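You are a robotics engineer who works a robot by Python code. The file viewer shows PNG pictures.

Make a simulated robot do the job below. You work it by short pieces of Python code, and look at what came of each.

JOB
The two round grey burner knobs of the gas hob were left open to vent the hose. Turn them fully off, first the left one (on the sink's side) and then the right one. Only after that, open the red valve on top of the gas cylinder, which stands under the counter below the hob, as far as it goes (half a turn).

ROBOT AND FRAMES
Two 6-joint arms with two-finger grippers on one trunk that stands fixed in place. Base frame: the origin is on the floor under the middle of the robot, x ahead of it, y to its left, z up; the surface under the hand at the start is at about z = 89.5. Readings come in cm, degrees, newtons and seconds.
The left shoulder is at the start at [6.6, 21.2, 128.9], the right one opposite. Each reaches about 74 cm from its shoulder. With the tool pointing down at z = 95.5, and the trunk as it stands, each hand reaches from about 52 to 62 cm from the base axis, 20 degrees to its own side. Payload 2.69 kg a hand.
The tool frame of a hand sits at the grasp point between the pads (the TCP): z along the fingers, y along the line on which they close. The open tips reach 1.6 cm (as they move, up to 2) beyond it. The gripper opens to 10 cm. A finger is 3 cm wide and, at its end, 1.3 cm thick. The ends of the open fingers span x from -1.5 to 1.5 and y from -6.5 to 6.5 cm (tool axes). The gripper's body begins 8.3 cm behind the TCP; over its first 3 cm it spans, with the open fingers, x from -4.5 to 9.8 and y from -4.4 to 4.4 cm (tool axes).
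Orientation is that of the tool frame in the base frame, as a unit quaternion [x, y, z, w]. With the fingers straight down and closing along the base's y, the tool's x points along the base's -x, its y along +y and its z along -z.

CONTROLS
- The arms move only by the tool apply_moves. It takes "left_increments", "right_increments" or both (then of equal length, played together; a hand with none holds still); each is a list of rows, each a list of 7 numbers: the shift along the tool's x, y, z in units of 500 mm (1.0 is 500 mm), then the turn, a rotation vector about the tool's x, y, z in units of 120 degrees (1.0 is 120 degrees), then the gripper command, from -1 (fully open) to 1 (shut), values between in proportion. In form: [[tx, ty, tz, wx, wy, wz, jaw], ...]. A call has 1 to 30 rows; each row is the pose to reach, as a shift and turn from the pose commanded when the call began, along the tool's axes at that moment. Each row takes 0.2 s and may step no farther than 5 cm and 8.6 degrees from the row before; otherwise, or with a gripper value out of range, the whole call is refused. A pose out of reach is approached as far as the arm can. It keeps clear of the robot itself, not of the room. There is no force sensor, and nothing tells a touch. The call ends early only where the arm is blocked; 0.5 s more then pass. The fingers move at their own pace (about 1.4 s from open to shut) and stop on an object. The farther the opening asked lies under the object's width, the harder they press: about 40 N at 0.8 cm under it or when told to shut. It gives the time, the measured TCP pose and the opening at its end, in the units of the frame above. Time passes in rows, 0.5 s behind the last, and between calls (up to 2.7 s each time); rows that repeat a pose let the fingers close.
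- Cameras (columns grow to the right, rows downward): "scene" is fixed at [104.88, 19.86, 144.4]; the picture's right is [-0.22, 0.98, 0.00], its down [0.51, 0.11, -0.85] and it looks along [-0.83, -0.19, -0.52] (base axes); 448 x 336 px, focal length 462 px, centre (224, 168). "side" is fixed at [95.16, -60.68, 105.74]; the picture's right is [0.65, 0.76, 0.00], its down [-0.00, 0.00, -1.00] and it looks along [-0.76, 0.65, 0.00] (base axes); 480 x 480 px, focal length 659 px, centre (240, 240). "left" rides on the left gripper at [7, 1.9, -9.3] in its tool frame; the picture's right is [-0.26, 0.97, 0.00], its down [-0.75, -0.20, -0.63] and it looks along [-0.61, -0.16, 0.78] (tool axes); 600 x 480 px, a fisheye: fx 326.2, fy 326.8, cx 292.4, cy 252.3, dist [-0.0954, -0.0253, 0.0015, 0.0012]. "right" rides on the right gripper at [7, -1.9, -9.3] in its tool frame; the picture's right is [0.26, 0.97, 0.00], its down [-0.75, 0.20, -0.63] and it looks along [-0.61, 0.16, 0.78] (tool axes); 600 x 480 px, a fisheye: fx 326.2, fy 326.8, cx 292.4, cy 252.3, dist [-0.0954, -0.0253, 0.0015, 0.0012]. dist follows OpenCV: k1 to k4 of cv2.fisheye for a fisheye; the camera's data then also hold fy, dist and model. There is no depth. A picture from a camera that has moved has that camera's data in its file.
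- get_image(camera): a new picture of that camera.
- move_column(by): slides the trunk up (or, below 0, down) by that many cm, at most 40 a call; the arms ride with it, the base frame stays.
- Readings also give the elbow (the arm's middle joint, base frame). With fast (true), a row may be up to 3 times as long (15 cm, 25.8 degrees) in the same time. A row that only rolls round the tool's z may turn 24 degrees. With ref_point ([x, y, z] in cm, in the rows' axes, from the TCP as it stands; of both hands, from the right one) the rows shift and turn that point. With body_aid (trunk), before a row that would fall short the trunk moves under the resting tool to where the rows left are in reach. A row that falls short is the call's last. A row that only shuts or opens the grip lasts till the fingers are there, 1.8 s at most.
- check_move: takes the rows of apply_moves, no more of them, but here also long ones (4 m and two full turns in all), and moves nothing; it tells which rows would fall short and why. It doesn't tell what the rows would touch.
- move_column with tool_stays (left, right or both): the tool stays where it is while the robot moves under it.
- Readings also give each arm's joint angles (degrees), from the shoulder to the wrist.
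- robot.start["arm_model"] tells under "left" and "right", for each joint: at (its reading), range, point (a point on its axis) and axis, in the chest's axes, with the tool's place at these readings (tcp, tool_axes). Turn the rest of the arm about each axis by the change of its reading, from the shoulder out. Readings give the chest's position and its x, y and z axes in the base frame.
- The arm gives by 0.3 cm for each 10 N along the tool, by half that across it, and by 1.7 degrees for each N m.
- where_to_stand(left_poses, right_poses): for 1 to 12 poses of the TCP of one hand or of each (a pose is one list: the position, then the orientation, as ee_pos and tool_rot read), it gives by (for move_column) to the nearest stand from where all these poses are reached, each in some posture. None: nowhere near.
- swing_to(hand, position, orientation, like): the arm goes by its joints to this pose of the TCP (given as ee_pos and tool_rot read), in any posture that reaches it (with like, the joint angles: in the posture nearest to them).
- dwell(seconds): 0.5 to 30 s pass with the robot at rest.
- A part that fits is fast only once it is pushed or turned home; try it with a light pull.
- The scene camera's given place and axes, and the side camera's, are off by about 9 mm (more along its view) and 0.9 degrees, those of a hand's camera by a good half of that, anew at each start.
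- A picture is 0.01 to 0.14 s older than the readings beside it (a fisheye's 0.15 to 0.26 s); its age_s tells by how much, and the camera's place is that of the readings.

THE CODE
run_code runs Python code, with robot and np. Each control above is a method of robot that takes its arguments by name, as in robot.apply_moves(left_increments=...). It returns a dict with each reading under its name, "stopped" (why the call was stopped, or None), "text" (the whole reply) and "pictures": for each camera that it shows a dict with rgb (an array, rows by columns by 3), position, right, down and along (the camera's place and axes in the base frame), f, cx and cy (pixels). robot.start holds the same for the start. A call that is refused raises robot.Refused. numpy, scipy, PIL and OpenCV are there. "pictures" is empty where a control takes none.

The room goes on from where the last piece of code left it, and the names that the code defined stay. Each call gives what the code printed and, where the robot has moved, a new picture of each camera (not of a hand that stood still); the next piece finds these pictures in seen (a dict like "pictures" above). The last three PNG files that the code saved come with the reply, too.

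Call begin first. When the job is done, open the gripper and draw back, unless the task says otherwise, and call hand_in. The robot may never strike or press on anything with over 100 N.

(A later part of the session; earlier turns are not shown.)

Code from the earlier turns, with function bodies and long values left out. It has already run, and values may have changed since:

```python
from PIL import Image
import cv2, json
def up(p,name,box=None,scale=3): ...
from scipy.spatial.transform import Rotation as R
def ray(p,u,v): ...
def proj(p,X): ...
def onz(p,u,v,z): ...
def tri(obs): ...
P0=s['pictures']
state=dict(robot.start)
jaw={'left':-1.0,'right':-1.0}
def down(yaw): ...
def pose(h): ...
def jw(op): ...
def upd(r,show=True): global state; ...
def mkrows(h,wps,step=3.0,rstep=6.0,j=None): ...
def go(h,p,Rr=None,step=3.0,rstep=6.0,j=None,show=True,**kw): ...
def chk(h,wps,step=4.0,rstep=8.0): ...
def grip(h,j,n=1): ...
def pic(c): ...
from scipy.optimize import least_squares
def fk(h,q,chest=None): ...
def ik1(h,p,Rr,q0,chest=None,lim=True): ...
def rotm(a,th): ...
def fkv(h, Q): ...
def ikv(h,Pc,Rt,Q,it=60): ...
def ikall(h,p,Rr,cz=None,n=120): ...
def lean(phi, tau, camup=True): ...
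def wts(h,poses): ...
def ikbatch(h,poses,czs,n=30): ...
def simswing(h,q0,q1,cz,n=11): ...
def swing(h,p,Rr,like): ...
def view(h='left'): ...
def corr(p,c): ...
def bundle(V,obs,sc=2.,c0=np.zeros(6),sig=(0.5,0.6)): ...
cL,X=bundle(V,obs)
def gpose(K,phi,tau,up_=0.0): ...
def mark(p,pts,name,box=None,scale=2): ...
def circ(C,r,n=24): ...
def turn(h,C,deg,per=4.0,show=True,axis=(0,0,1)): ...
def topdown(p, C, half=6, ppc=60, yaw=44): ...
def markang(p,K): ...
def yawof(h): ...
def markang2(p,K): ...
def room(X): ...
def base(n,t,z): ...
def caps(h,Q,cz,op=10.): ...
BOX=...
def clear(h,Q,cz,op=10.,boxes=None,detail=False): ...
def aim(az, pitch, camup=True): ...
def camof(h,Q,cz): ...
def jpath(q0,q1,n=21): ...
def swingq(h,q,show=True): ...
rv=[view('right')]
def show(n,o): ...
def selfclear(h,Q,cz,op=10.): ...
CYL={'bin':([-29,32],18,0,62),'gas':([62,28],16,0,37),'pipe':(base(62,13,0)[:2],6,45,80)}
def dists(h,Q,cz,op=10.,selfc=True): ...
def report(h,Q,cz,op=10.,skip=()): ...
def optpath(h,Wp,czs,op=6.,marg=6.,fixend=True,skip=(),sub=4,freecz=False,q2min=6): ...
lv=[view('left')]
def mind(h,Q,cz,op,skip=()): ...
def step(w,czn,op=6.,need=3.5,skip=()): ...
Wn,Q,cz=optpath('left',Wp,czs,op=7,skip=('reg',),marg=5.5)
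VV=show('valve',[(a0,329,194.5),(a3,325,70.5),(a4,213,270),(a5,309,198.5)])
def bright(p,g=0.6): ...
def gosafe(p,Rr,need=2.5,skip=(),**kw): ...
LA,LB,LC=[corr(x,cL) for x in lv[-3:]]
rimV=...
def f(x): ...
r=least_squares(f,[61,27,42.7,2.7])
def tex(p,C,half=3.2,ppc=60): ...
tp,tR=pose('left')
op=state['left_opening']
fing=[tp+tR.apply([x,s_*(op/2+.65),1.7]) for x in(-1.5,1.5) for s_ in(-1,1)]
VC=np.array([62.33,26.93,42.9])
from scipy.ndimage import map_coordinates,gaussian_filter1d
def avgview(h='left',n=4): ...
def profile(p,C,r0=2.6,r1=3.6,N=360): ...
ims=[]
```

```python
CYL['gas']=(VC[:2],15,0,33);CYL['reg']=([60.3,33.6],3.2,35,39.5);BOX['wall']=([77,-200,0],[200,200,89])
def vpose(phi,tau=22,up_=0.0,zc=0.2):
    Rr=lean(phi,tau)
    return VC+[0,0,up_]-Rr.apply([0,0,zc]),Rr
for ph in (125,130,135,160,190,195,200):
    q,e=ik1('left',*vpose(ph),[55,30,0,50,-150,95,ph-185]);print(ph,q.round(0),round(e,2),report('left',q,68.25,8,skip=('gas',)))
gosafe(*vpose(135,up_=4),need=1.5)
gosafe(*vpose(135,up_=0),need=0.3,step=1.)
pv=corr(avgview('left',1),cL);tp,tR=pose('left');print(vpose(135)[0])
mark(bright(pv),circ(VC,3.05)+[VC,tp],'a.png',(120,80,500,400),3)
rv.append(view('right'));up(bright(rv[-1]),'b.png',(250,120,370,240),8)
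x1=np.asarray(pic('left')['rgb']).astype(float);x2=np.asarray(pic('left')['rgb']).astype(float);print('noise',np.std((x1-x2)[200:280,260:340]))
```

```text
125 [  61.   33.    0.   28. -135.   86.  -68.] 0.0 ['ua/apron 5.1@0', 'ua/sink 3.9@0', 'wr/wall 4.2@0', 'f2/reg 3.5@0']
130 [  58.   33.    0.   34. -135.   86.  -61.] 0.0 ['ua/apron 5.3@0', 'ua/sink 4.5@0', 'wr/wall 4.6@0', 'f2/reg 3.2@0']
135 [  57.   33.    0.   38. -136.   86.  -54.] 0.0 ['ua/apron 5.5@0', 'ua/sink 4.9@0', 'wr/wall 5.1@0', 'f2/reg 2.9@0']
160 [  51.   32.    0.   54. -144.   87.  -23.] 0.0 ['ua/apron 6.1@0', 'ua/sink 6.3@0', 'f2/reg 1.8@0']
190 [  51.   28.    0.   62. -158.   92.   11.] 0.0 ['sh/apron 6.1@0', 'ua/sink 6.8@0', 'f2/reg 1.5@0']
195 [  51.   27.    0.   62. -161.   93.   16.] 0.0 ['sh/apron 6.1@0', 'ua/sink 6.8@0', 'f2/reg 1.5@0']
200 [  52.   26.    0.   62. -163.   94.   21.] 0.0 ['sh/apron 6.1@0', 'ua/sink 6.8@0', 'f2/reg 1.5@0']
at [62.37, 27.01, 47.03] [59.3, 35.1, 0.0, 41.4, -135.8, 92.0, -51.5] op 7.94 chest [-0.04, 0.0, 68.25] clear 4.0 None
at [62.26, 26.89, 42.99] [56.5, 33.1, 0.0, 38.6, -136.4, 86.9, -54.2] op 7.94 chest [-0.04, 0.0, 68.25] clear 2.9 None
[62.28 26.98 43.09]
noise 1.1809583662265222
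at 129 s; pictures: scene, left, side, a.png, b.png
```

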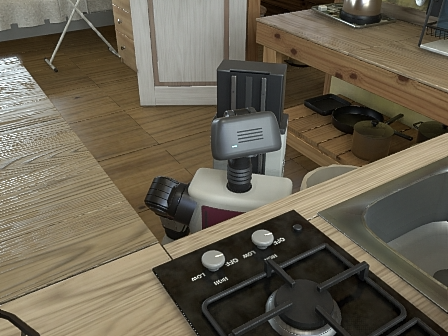

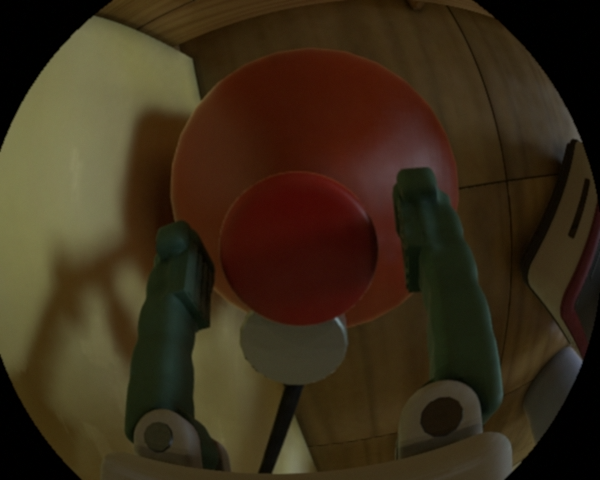

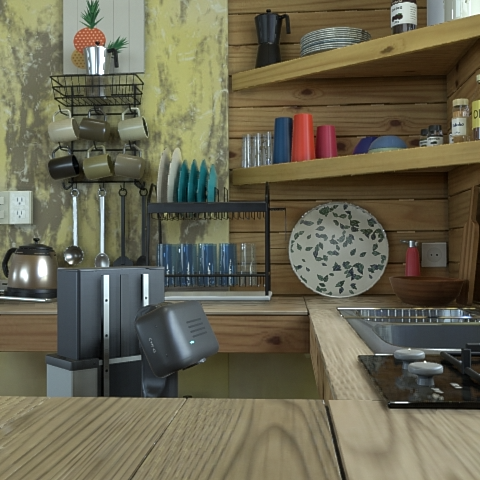

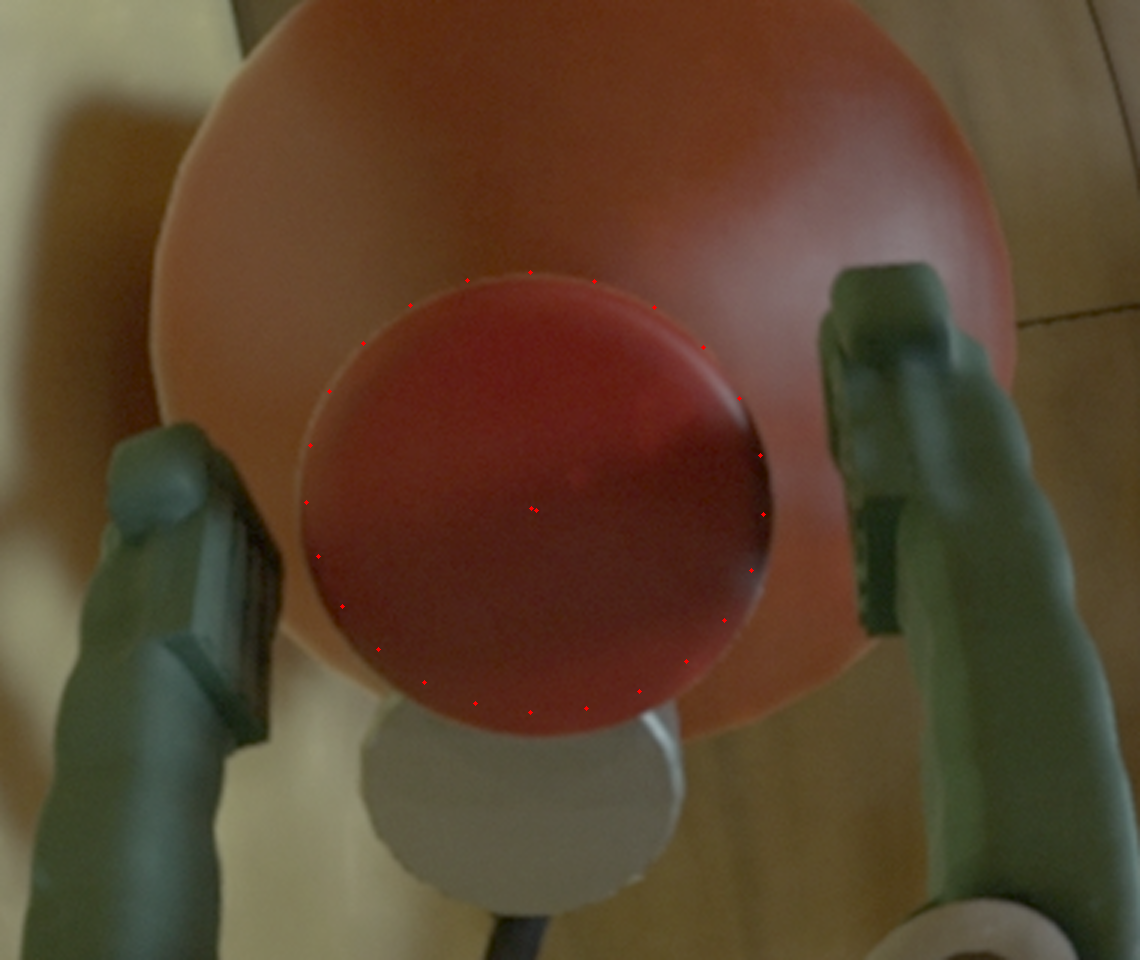

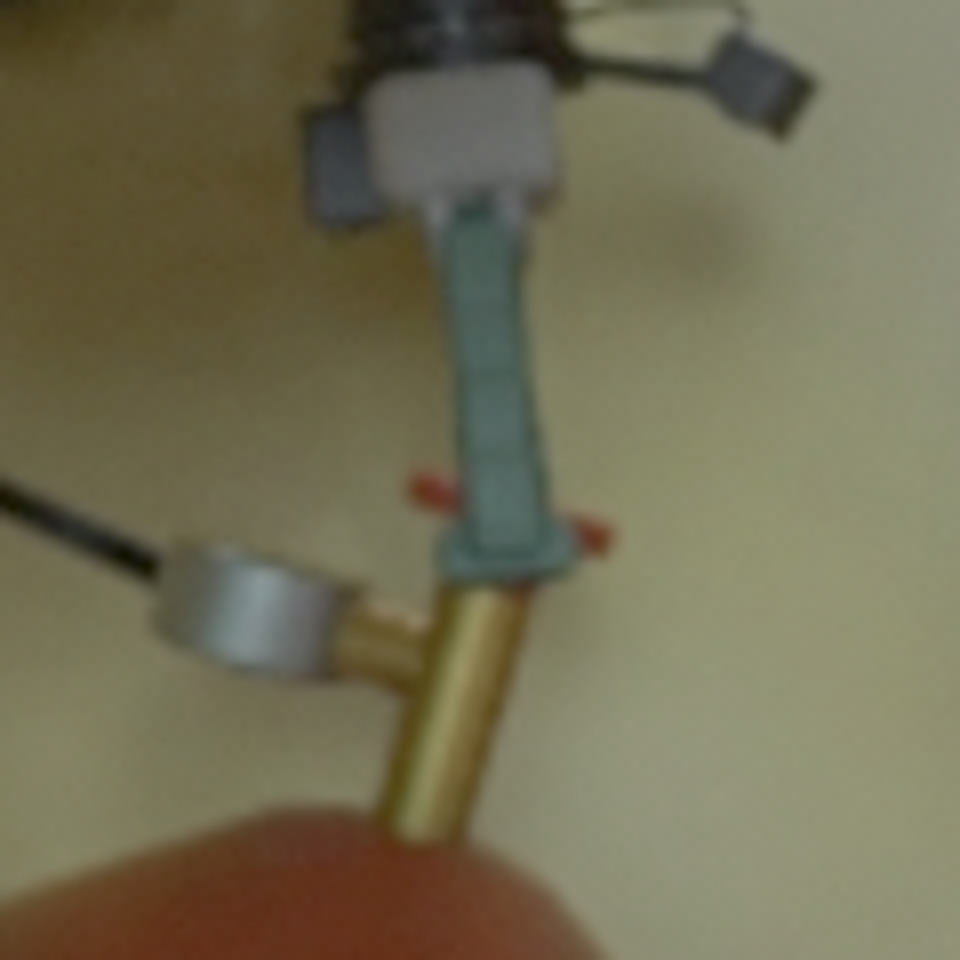

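```python
rimV.append((pv,[((120+u/3)*2,(80+w/3)*2) for u,w in((299,500),(535,272),(774,505),(540,737))]))
def f(x):
    res=[]
    for p,uv in rimV:
        for u,w in uv: res.append((np.linalg.norm(onz(p,u/2-.5,w/2-.5,x[2])[:2]-x[:2])-x[3]))
    return np.array(res)
r=least_squares(f,[61,27,42.7,2.7]);print(r.x,r.fun.round(2))
def phiof():
    y=pose('left')[1].apply([0,1,0]);return (np.degrees(np.arctan2(y[1],y[0]))-90)%360
def log(tag):
    tp,tR=pose('left');z=tR.apply([0,0,1]);y=tR.apply([0,1,0])
    print('%-10s phi %.2f tilt %.2f ytilt %.2f tcp %s op %.2f chest %s'%(tag,phiof(),np.degrees(np.arccos(-z[2])),np.degrees(np.arcsin(y[2])),tp,state['left_opening'],state['chest position']))
def gr(op): jaw['left']=jw(op);upd(robot.apply_moves(left_increments=[[0,0,0,0,0,0,jaw['left']]]*2),False)
log('open')
gr(5.0);log('gripped')
g0=avgview('left',12)
up(bright(g0),'a.png',(180,140,420,360),4)
```

```text
[62.29 26.77 43.71  3.  ] [-0.02  0.06  0.12 -0.08  0.01  0.02  0.05 -0.03  0.04 -0.08 -0.09 -0.
 -0.01 -0.   -0.05  0.09]
open       phi 134.85 tilt 21.75 ytilt 0.07 tcp [62.26 26.89 42.99] op 7.94 chest [-0.04, 0.0, 68.25]
gripped    phi 134.85 tilt 21.75 ytilt 0.07 tcp [62.25 26.89 43.  ] op 5.75 chest [-0.04, 0.0, 68.25]
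at 131 s; pictures: scene, left, side, a.png
```

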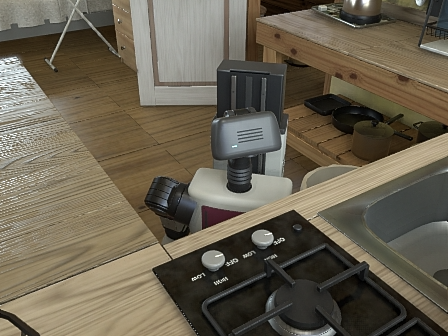

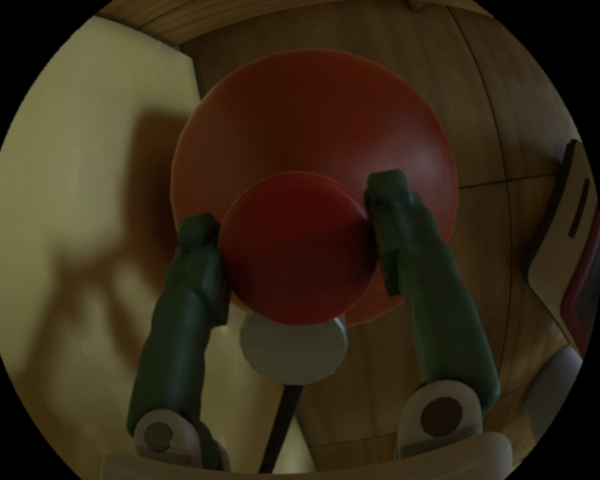

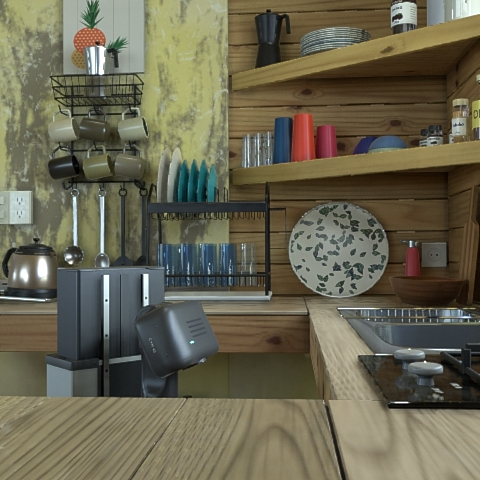

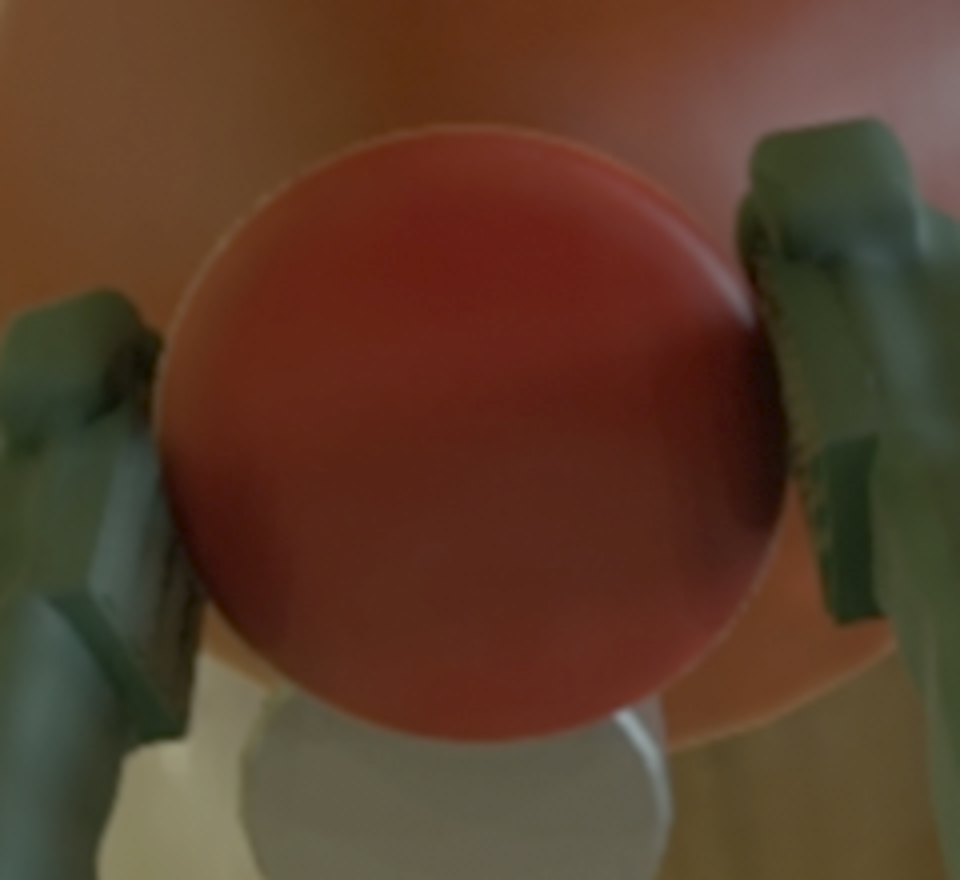

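```python
VC=np.array([62.31,26.88,43.1])
G=[g0];tot=0
for d in (4,6,10):
    turn('left',VC,d,per=2,show=False);tot+=d
    log('+%d'%tot);G.append(avgview('left',12))
def hp(p,box=(210,160,390,335),sc=3,gain=5000):
    g=p['rgbf'].sum(2).astype('float32')
    h_=cv2.GaussianBlur(g,(0,0),1.2)/cv2.GaussianBlur(g,(0,0),5)-1
    h_=h_[box[1]:box[3],box[0]:box[2]]
    return cv2.resize(np.clip(128+gain*h_,0,255).astype('uint8'),None,fx=sc,fy=sc,interpolation=cv2.INTER_CUBIC)
Image.fromarray(np.vstack([np.hstack([hp(G[0]),hp(G[1])]),np.hstack([hp(G[2]),hp(G[3])])])).save('a.png')
```

```text
+4         phi 138.73 tilt 21.82 ytilt 0.04 tcp [62.25 26.89 43.  ] op 5.75 chest [-0.04, -0.02, 68.25]
+10        phi 145.04 tilt 21.65 ytilt 0.07 tcp [62.25 26.89 43.  ] op 5.75 chest [-0.04, -0.02, 68.25]
+20        phi 155.06 tilt 21.73 ytilt 0.04 tcp [62.25 26.89 43.  ] op 5.75 chest [-0.01, -0.02, 68.25]
at 136 s; pictures: scene, left, side, a.png
```

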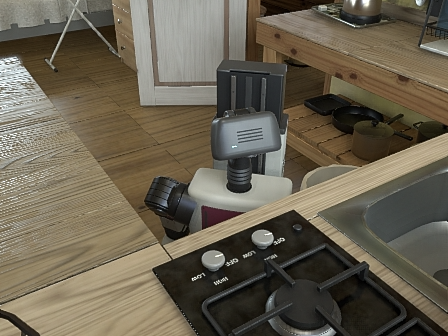

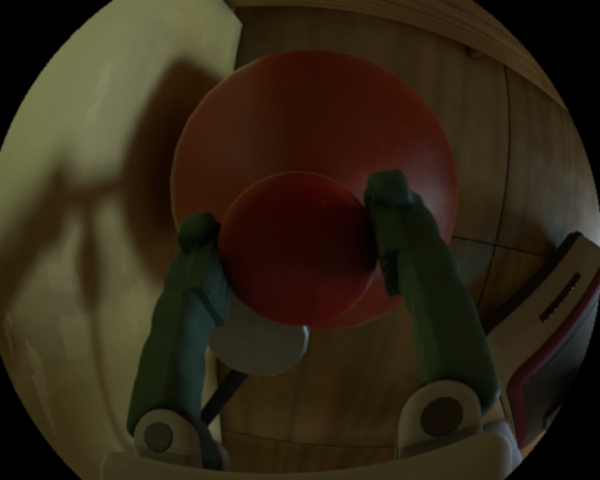

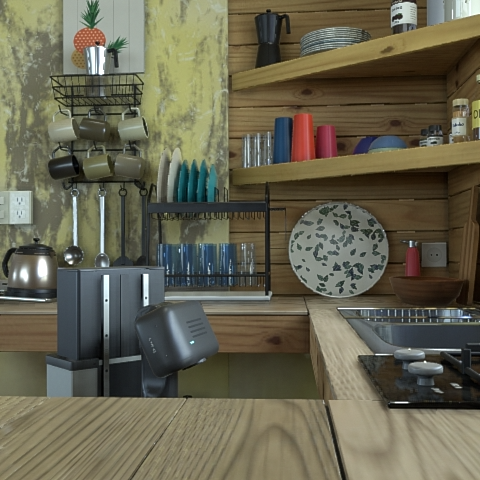

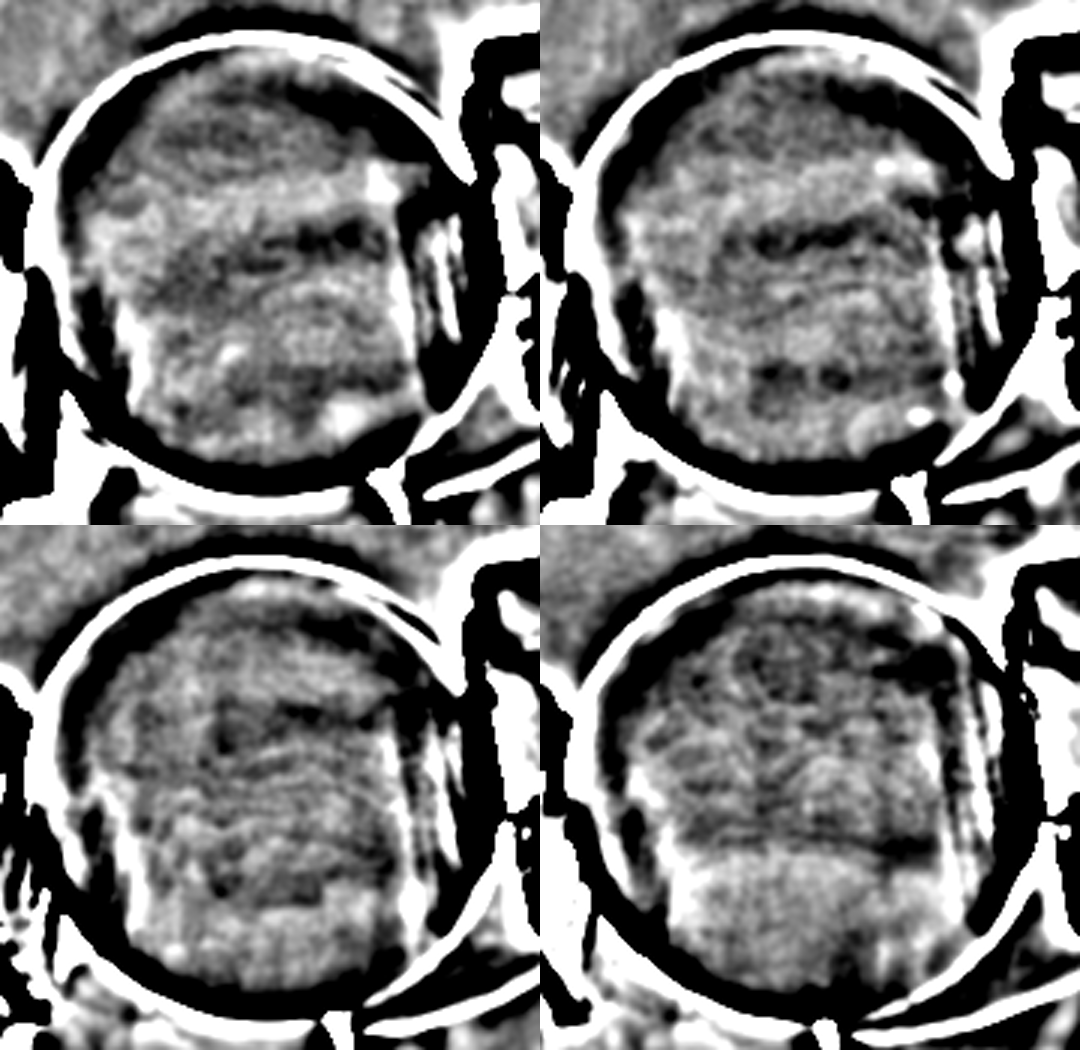

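```python
for d in (20,20):
    r=turn('left',VC,d,per=3,show=False);assert r and not r['stopped'];tot+=d;log('+%d'%tot)
gr(8.0);log('released')
r=turn('left',VC,-60,per=5,show=False);assert r and not r['stopped'];log('back')
gr(5.0);log('gripped')
for d in (30,30):
    r=turn('left',VC,d,per=3,show=False);assert r and not r['stopped'];tot+=d;log('+%d'%tot)
rv.append(view('right'));up(bright(rv[-1]),'b.png',(250,120,370,240),8)
```

```text
+40        phi 174.97 tilt 22.04 ytilt 0.07 tcp [62.25 26.9  43.  ] op 5.75 chest [-0.05, -0.02, 68.25]
+60        phi 194.95 tilt 22.07 ytilt 0.22 tcp [62.25 26.91 43.  ] op 5.75 chest [-0.02, -0.01, 68.25]
released   phi 194.95 tilt 22.07 ytilt 0.22 tcp [62.1  26.92 43.09] op 7.95 chest [-0.04, 0.0, 68.25]
back       phi 134.91 tilt 22.10 ytilt 0.32 tcp [62.21 27.09 43.17] op 7.95 chest [-0.04, 0.0, 68.25]
gripped    phi 134.63 tilt 22.14 ytilt 0.37 tcp [62.18 26.99 42.96] op 5.71 chest [-0.07, -0.02, 68.25]
+90        phi 164.48 tilt 22.04 ytilt 0.37 tcp [62.15 26.95 42.96] op 5.71 chest [-0.06, -0.02, 68.25]
+120       phi 194.79 tilt 22.05 ytilt 0.42 tcp [62.14 26.87 43.05] op 5.71 chest [-0.04, 0.0, 68.25]
at 150 s; pictures: scene, left, side, b.png
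```

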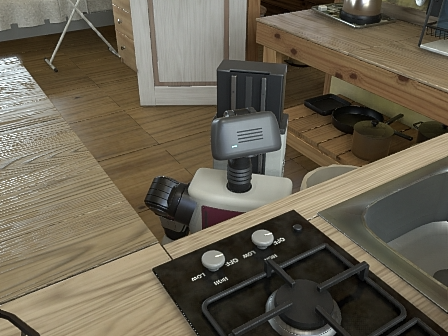

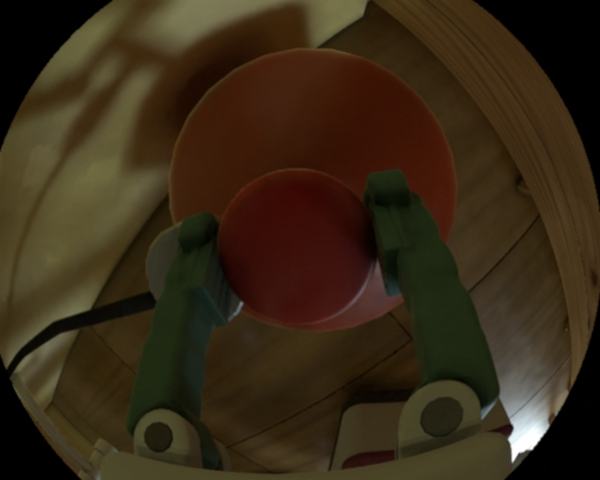

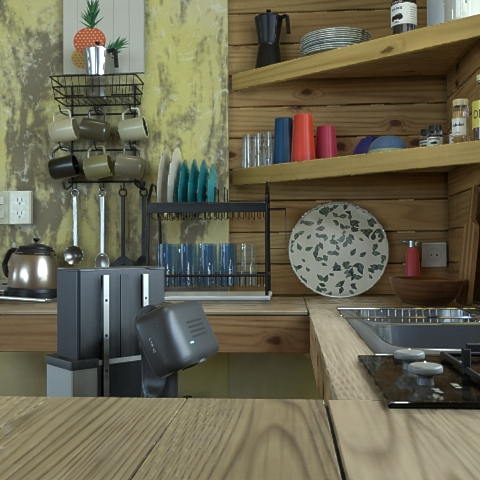

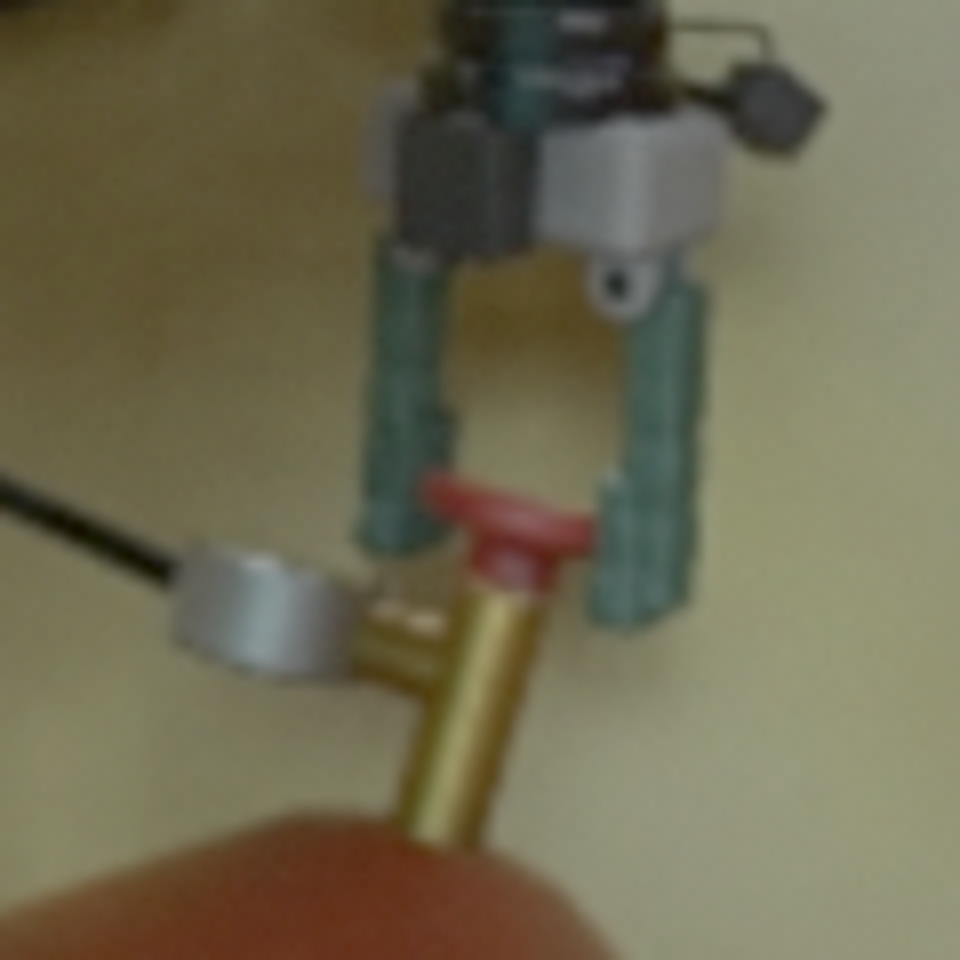

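```python
def regrip(phi):
    gr(8.0);log('released')
    r=turn('left',VC,phi-phiof(),per=5,show=False);assert r and not r['stopped']
    p,Rr=vpose(phi);go('left',p+[0,0,-.25],Rr,step=.5,show=False);log('back')
    gr(5.0);log('gripped')
regrip(140)
r=turn('left',VC,45,per=3,show=False);assert r and not r['stopped'];tot+=45;log('+%d'%tot)
regrip(150)
ph0=phiof();t0_=tot
for i in range(8):
    r=turn('left',VC,3,per=1.5,show=False);tot+=3;lag=ph0+tot-t0_-phiof();log('+%d lag %.2f'%(tot,lag))
    if r['stopped'] or lag>1.2: break
```

```text
released   phi 194.94 tilt 22.18 ytilt 0.24 tcp [62.09 26.95 43.21] op 8.07 chest [-0.04, 0.0, 68.25]
back       phi 139.74 tilt 22.04 ytilt -0.22 tcp [62.14 27.11 43.14] op 8.07 chest [-0.04, 0.0, 68.25]
gripped    phi 139.64 tilt 21.89 ytilt -0.30 tcp [62.11 27.09 43.12] op 5.74 chest [-0.07, -0.01, 68.25]
+165       phi 184.70 tilt 21.70 ytilt -0.15 tcp [62.13 26.94 43.02] op 5.74 chest [-0.02, 0.02, 68.25]
released   phi 184.70 tilt 21.70 ytilt -0.15 tcp [62.13 26.85 43.22] op 8.01 chest [-0.04, 0.0, 68.25]
back       phi 150.15 tilt 21.94 ytilt -0.01 tcp [62.26 26.83 43.1 ] op 8.01 chest [-0.04, 0.0, 68.25]
gripped    phi 150.15 tilt 21.94 ytilt -0.01 tcp [62.27 26.84 43.1 ] op 5.76 chest [-0.01, 0.01, 68.25]
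+168 lag 0.37 phi 152.77 tilt 21.95 ytilt 0.02 tcp [62.28 26.84 43.1 ] op 5.72 chest [-0.05, -0.01, 68.25]
+171 lag 0.15 phi 156.00 tilt 22.05 ytilt 0.03 tcp [62.28 26.85 43.1 ] op 5.72 chest [-0.04, 0.0, 68.25]
+174 lag 0.30 phi 158.84 tilt 21.96 ytilt 0.12 tcp [62.28 26.85 43.1 ] op 5.72 chest [-0.05, 0.0, 68.25]
+177 lag 0.34 phi 161.81 tilt 22.09 ytilt 0.09 tcp [62.28 26.86 43.1 ] op 5.72 chest [-0.05, 0.0, 68.25]
+180 lag 0.25 phi 164.90 tilt 21.98 ytilt -0.01 tcp [62.28 26.86 43.1 ] op 5.72 chest [-0.05, 0.0, 68.25]
+183 lag 2.16 phi 165.98 tilt 22.06 ytilt -0.16 tcp [62.17 26.78 42.95] op 5.76 chest [-0.05, 0.0, 68.25]
at 171 s; pictures: scene, left, side
```

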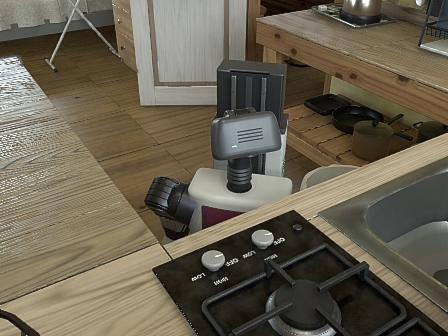

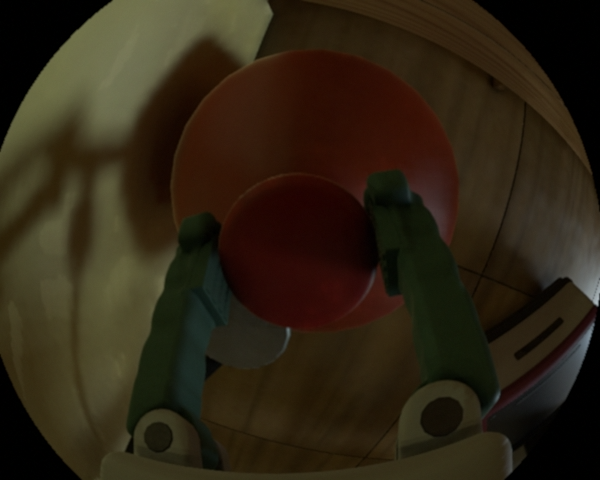

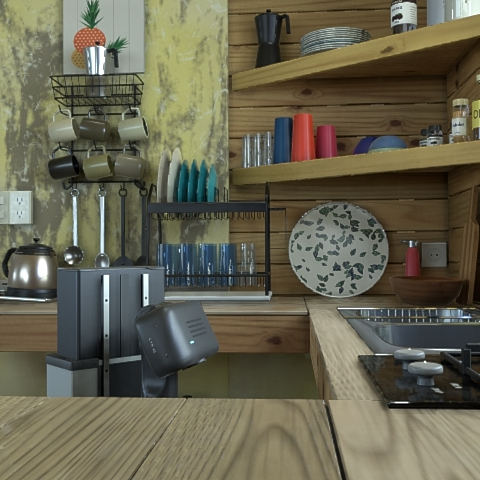

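```python
gr(8.5);log('released')
p0,R0=pose('left')
gosafe(p0+[0,0,4.5],R0,need=0.3,step=1.)
gosafe(VV+[-3,-3,6.5],lean(170,28))
lv.append(view('left'));rv.append(view('right'))
mark(bright(corr(lv[-1],cL)),circ(VC,3.05),'a.png',(100,50,480,330),3)
gosafe([54,15,49.5],lean(150,35))
swingq('left',Wn[6]);swingq('left',Wn[5])
```

```text
released   phi 168.09 tilt 22.02 ytilt -0.10 tcp [62.37 26.9  42.99] op 8.39 chest [-0.04, 0.0, 68.25]
at [62.25, 26.87, 47.43] [54.5, 32.9, 0.0, 59.1, -146.5, 94.1, -11.4] op 8.39 chest [-0.05, 0.0, 68.25] clear 2.2 None
at [58.17, 24.17, 49.47] [46.0, 33.6, 0.0, 83.8, -143.7, 100.5, 1.6] op 8.39 chest [-0.04, 0.0, 68.25] clear 4.3 None
at [53.98, 14.95, 49.5] [40.0, 25.2, 0.0, 99.3, -140.1, 101.0, -6.9] op 8.39 chest [-0.04, 0.0, 68.25] clear 4.6 None
left stopped None [52.04, 9.39, 43.8] [33.7, 17.7, 0.0, 90.7, -133.4, 93.0, -4.4] joint err 0.4 chest [-0.05, -0.01, 68.26]
left stopped None [47.35, 5.74, 39.22] [19.5, 11.5, 0.0, 93.8, -126.6, 82.3, -11.3] joint err 0.5 chest [-0.04, -0.01, 68.25]
at 179 s; pictures: scene, left, side, a.png
```

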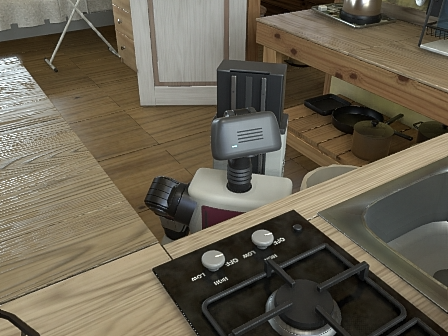

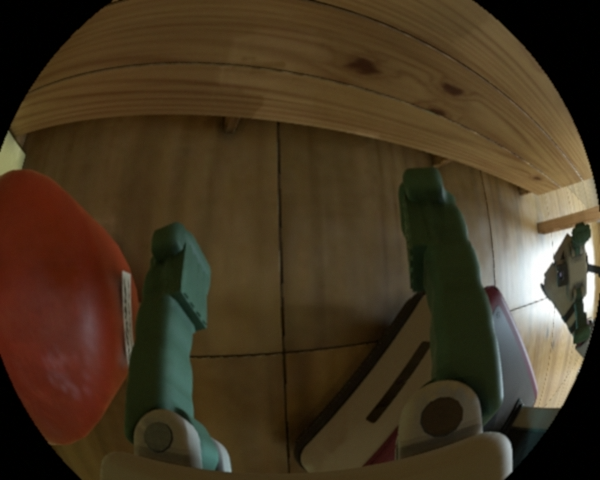

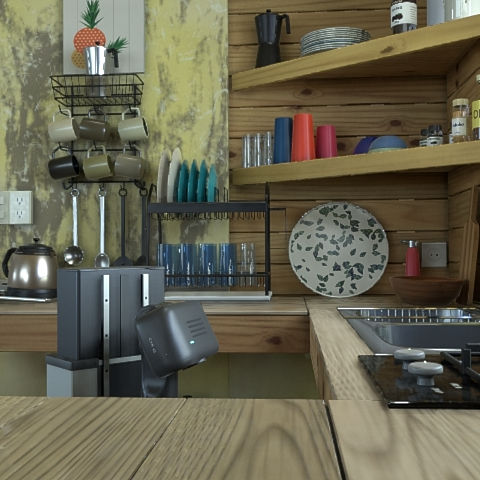

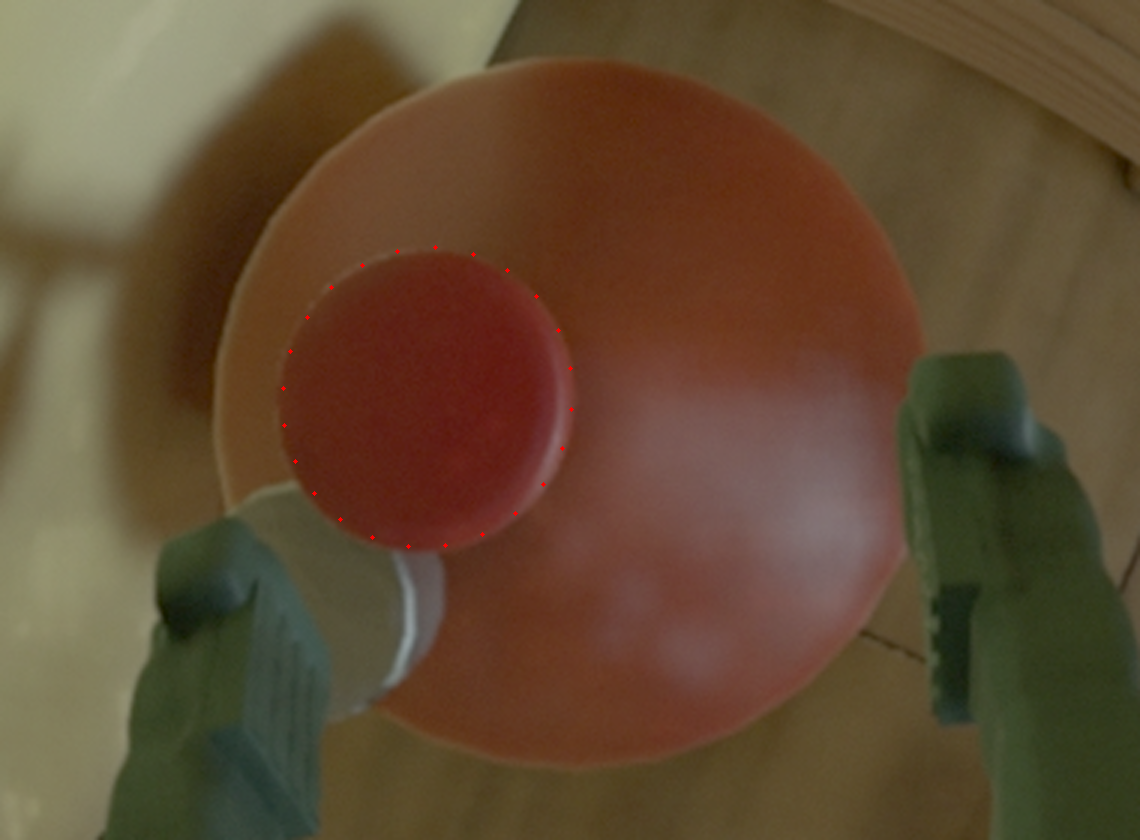

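```python
for w,c in ((Wn[4],72),(Wn[3],78),(Wn[2],85)): step(w,c,op=8.4,need=3.3)
print(report('left',state['left_joint angles'],state['chest position'][2],10.))
grip('left',-1.0,2)
sc=pic('scene');up(sc,'a.png',(130,180,390,336),5)
up(bright(view('right'),.7),'b.png',None,2)
```

```text
clearance arm-first 5.5 trunk-first 5.6 right 8.6
left stopped None [37.78, 10.01, 28.93] [-3.3, 10.6, 0.0, 89.8, -125.3, 70.7, -18.2] joint err 0.4 chest [-0.08, -0.04, 71.68]
chest [-0.08, -0.04, 71.68] L [37.78, 10.01, 28.93] R [20.7, -15.48, 45.84]
clearance arm-first 2.9 trunk-first 5.0 right 12.0
left stopped None [25.8, 13.76, 25.19] [-20.8, 9.9, 0.0, 84.8, -127.4, 60.6, -23.6] joint err 0.2 chest [0.05, -0.01, 78.04]
chest [0.05, -0.01, 78.04] L [25.8, 13.76, 25.19] R [20.79, -15.37, 52.09]
clearance arm-first 0.2 trunk-first 5.2 right 12.4
Traceback (most recent call last):
  File "code60", line 2, in <module>
    for w,c in ((Wn[4],72),(Wn[3],78),(Wn[2],85)): step(w,c,op=8.4,need=3.3)
                                                   ~~~~^^^^^^^^^^^^^^^^^^^^^
  File "code42", line 17, in step
    else: tr();swingq('left',w)
               ~~~~~~^^^^^^^^^^
  File "code35", line 4, in swingq
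    r=robot.swing_to(hand=h,position=[float(x) for x in t],orientation=[float(x) for x in Rt.as_quat()],like=[float(x) for x in q])
Refused: it found no way there; nothing moved
at 186 s; pictures: scene, right, left, side
```

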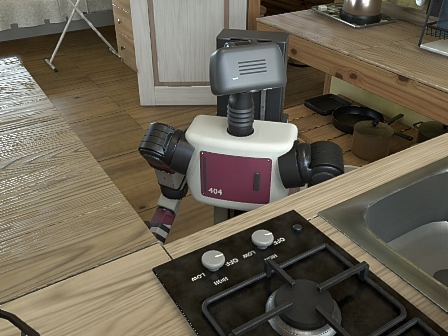

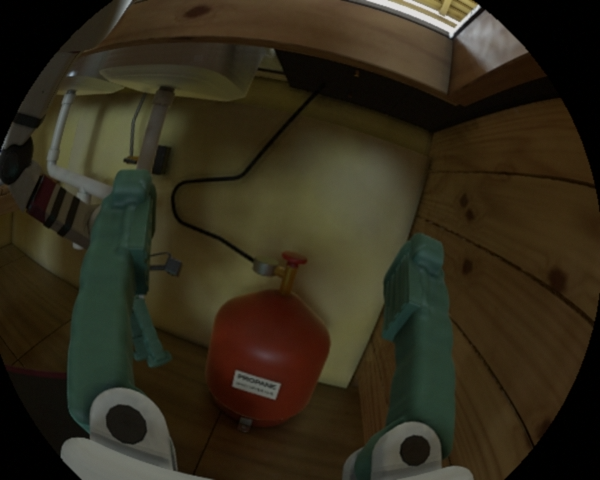

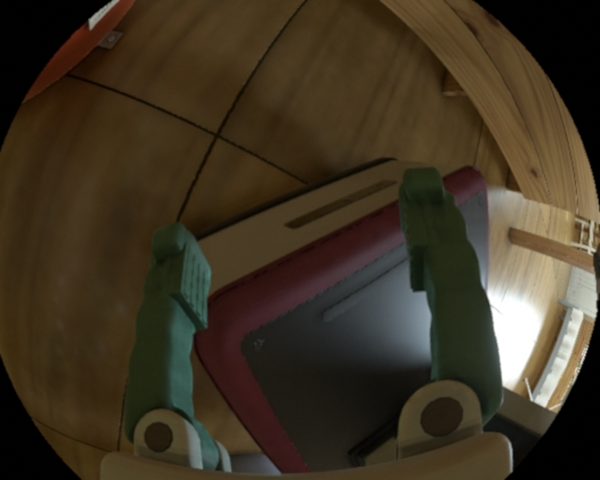

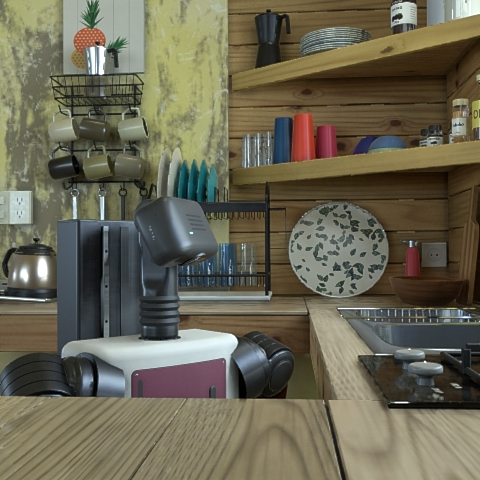

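```python
print(report('left',state['left_joint angles'],state['chest position'][2],10.))
grip('left',-1.0,2)
sc=pic('scene')
up(P0['scene'],'a.png',(170,215,310,300),7)
up(sc,'b.png',(170,215,310,300),7)
```

```text
['sh/apron 4.5@0', 'sh/top 4.5@0']
t 186.5 stopped None
  left [25.91, 13.7, 32.21] [0.949, 0.028, 0.119, 0.292] op 9.96 q [-20.6, 9.8, 0.0, 84.6, -127.4, 60.6, -23.6] elb [-1.26, 25.51, 57.53]
  right [20.77, -15.41, 58.96] [0.478, 0.274, 0.736, -0.395] op 10.02 q [-38.1, 7.9, 0.0, 95.5, -48.4, 85.7, -127.6] elb [-9.59, -23.87, 61.09]
  chest [0.06, -0.07, 84.98]
at 187 s; pictures: scene, left, side, a.png, b.png
```

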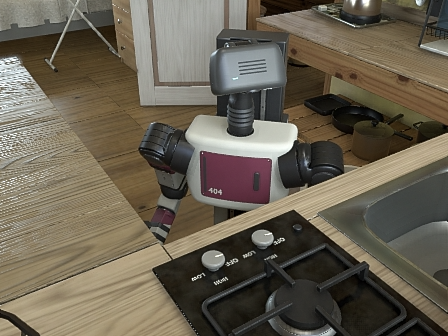

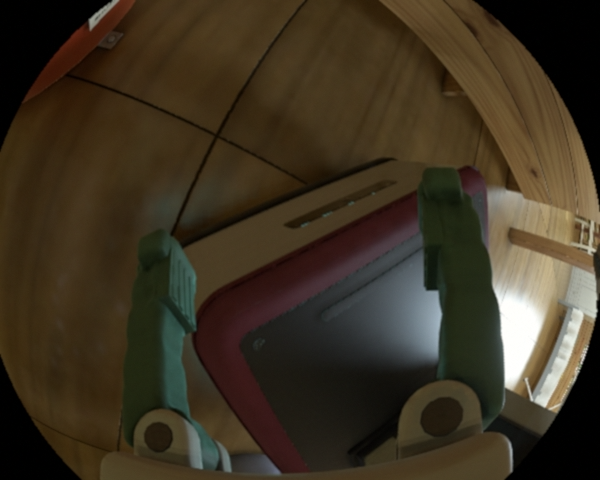

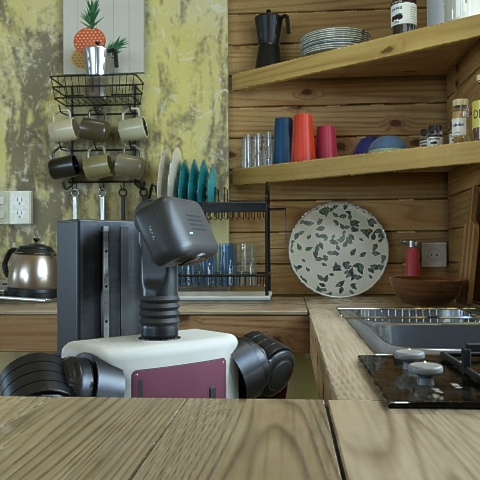

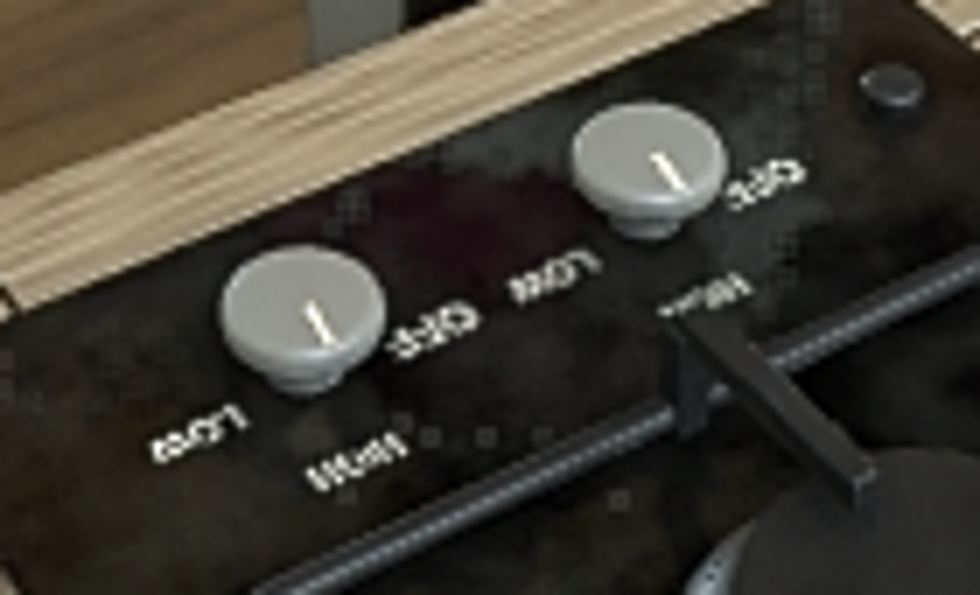

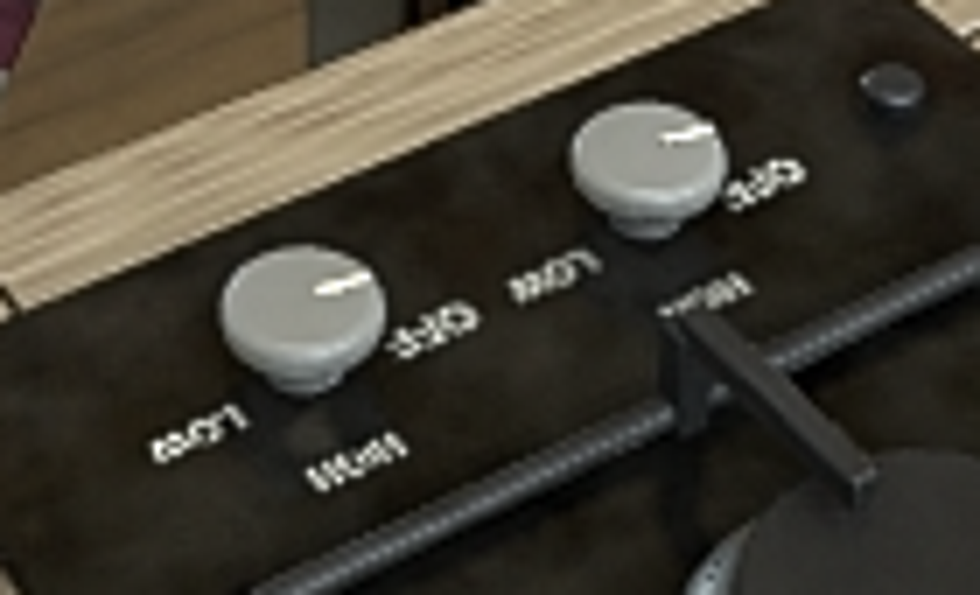

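Request:
hand_in()

```text
Handed in.
```

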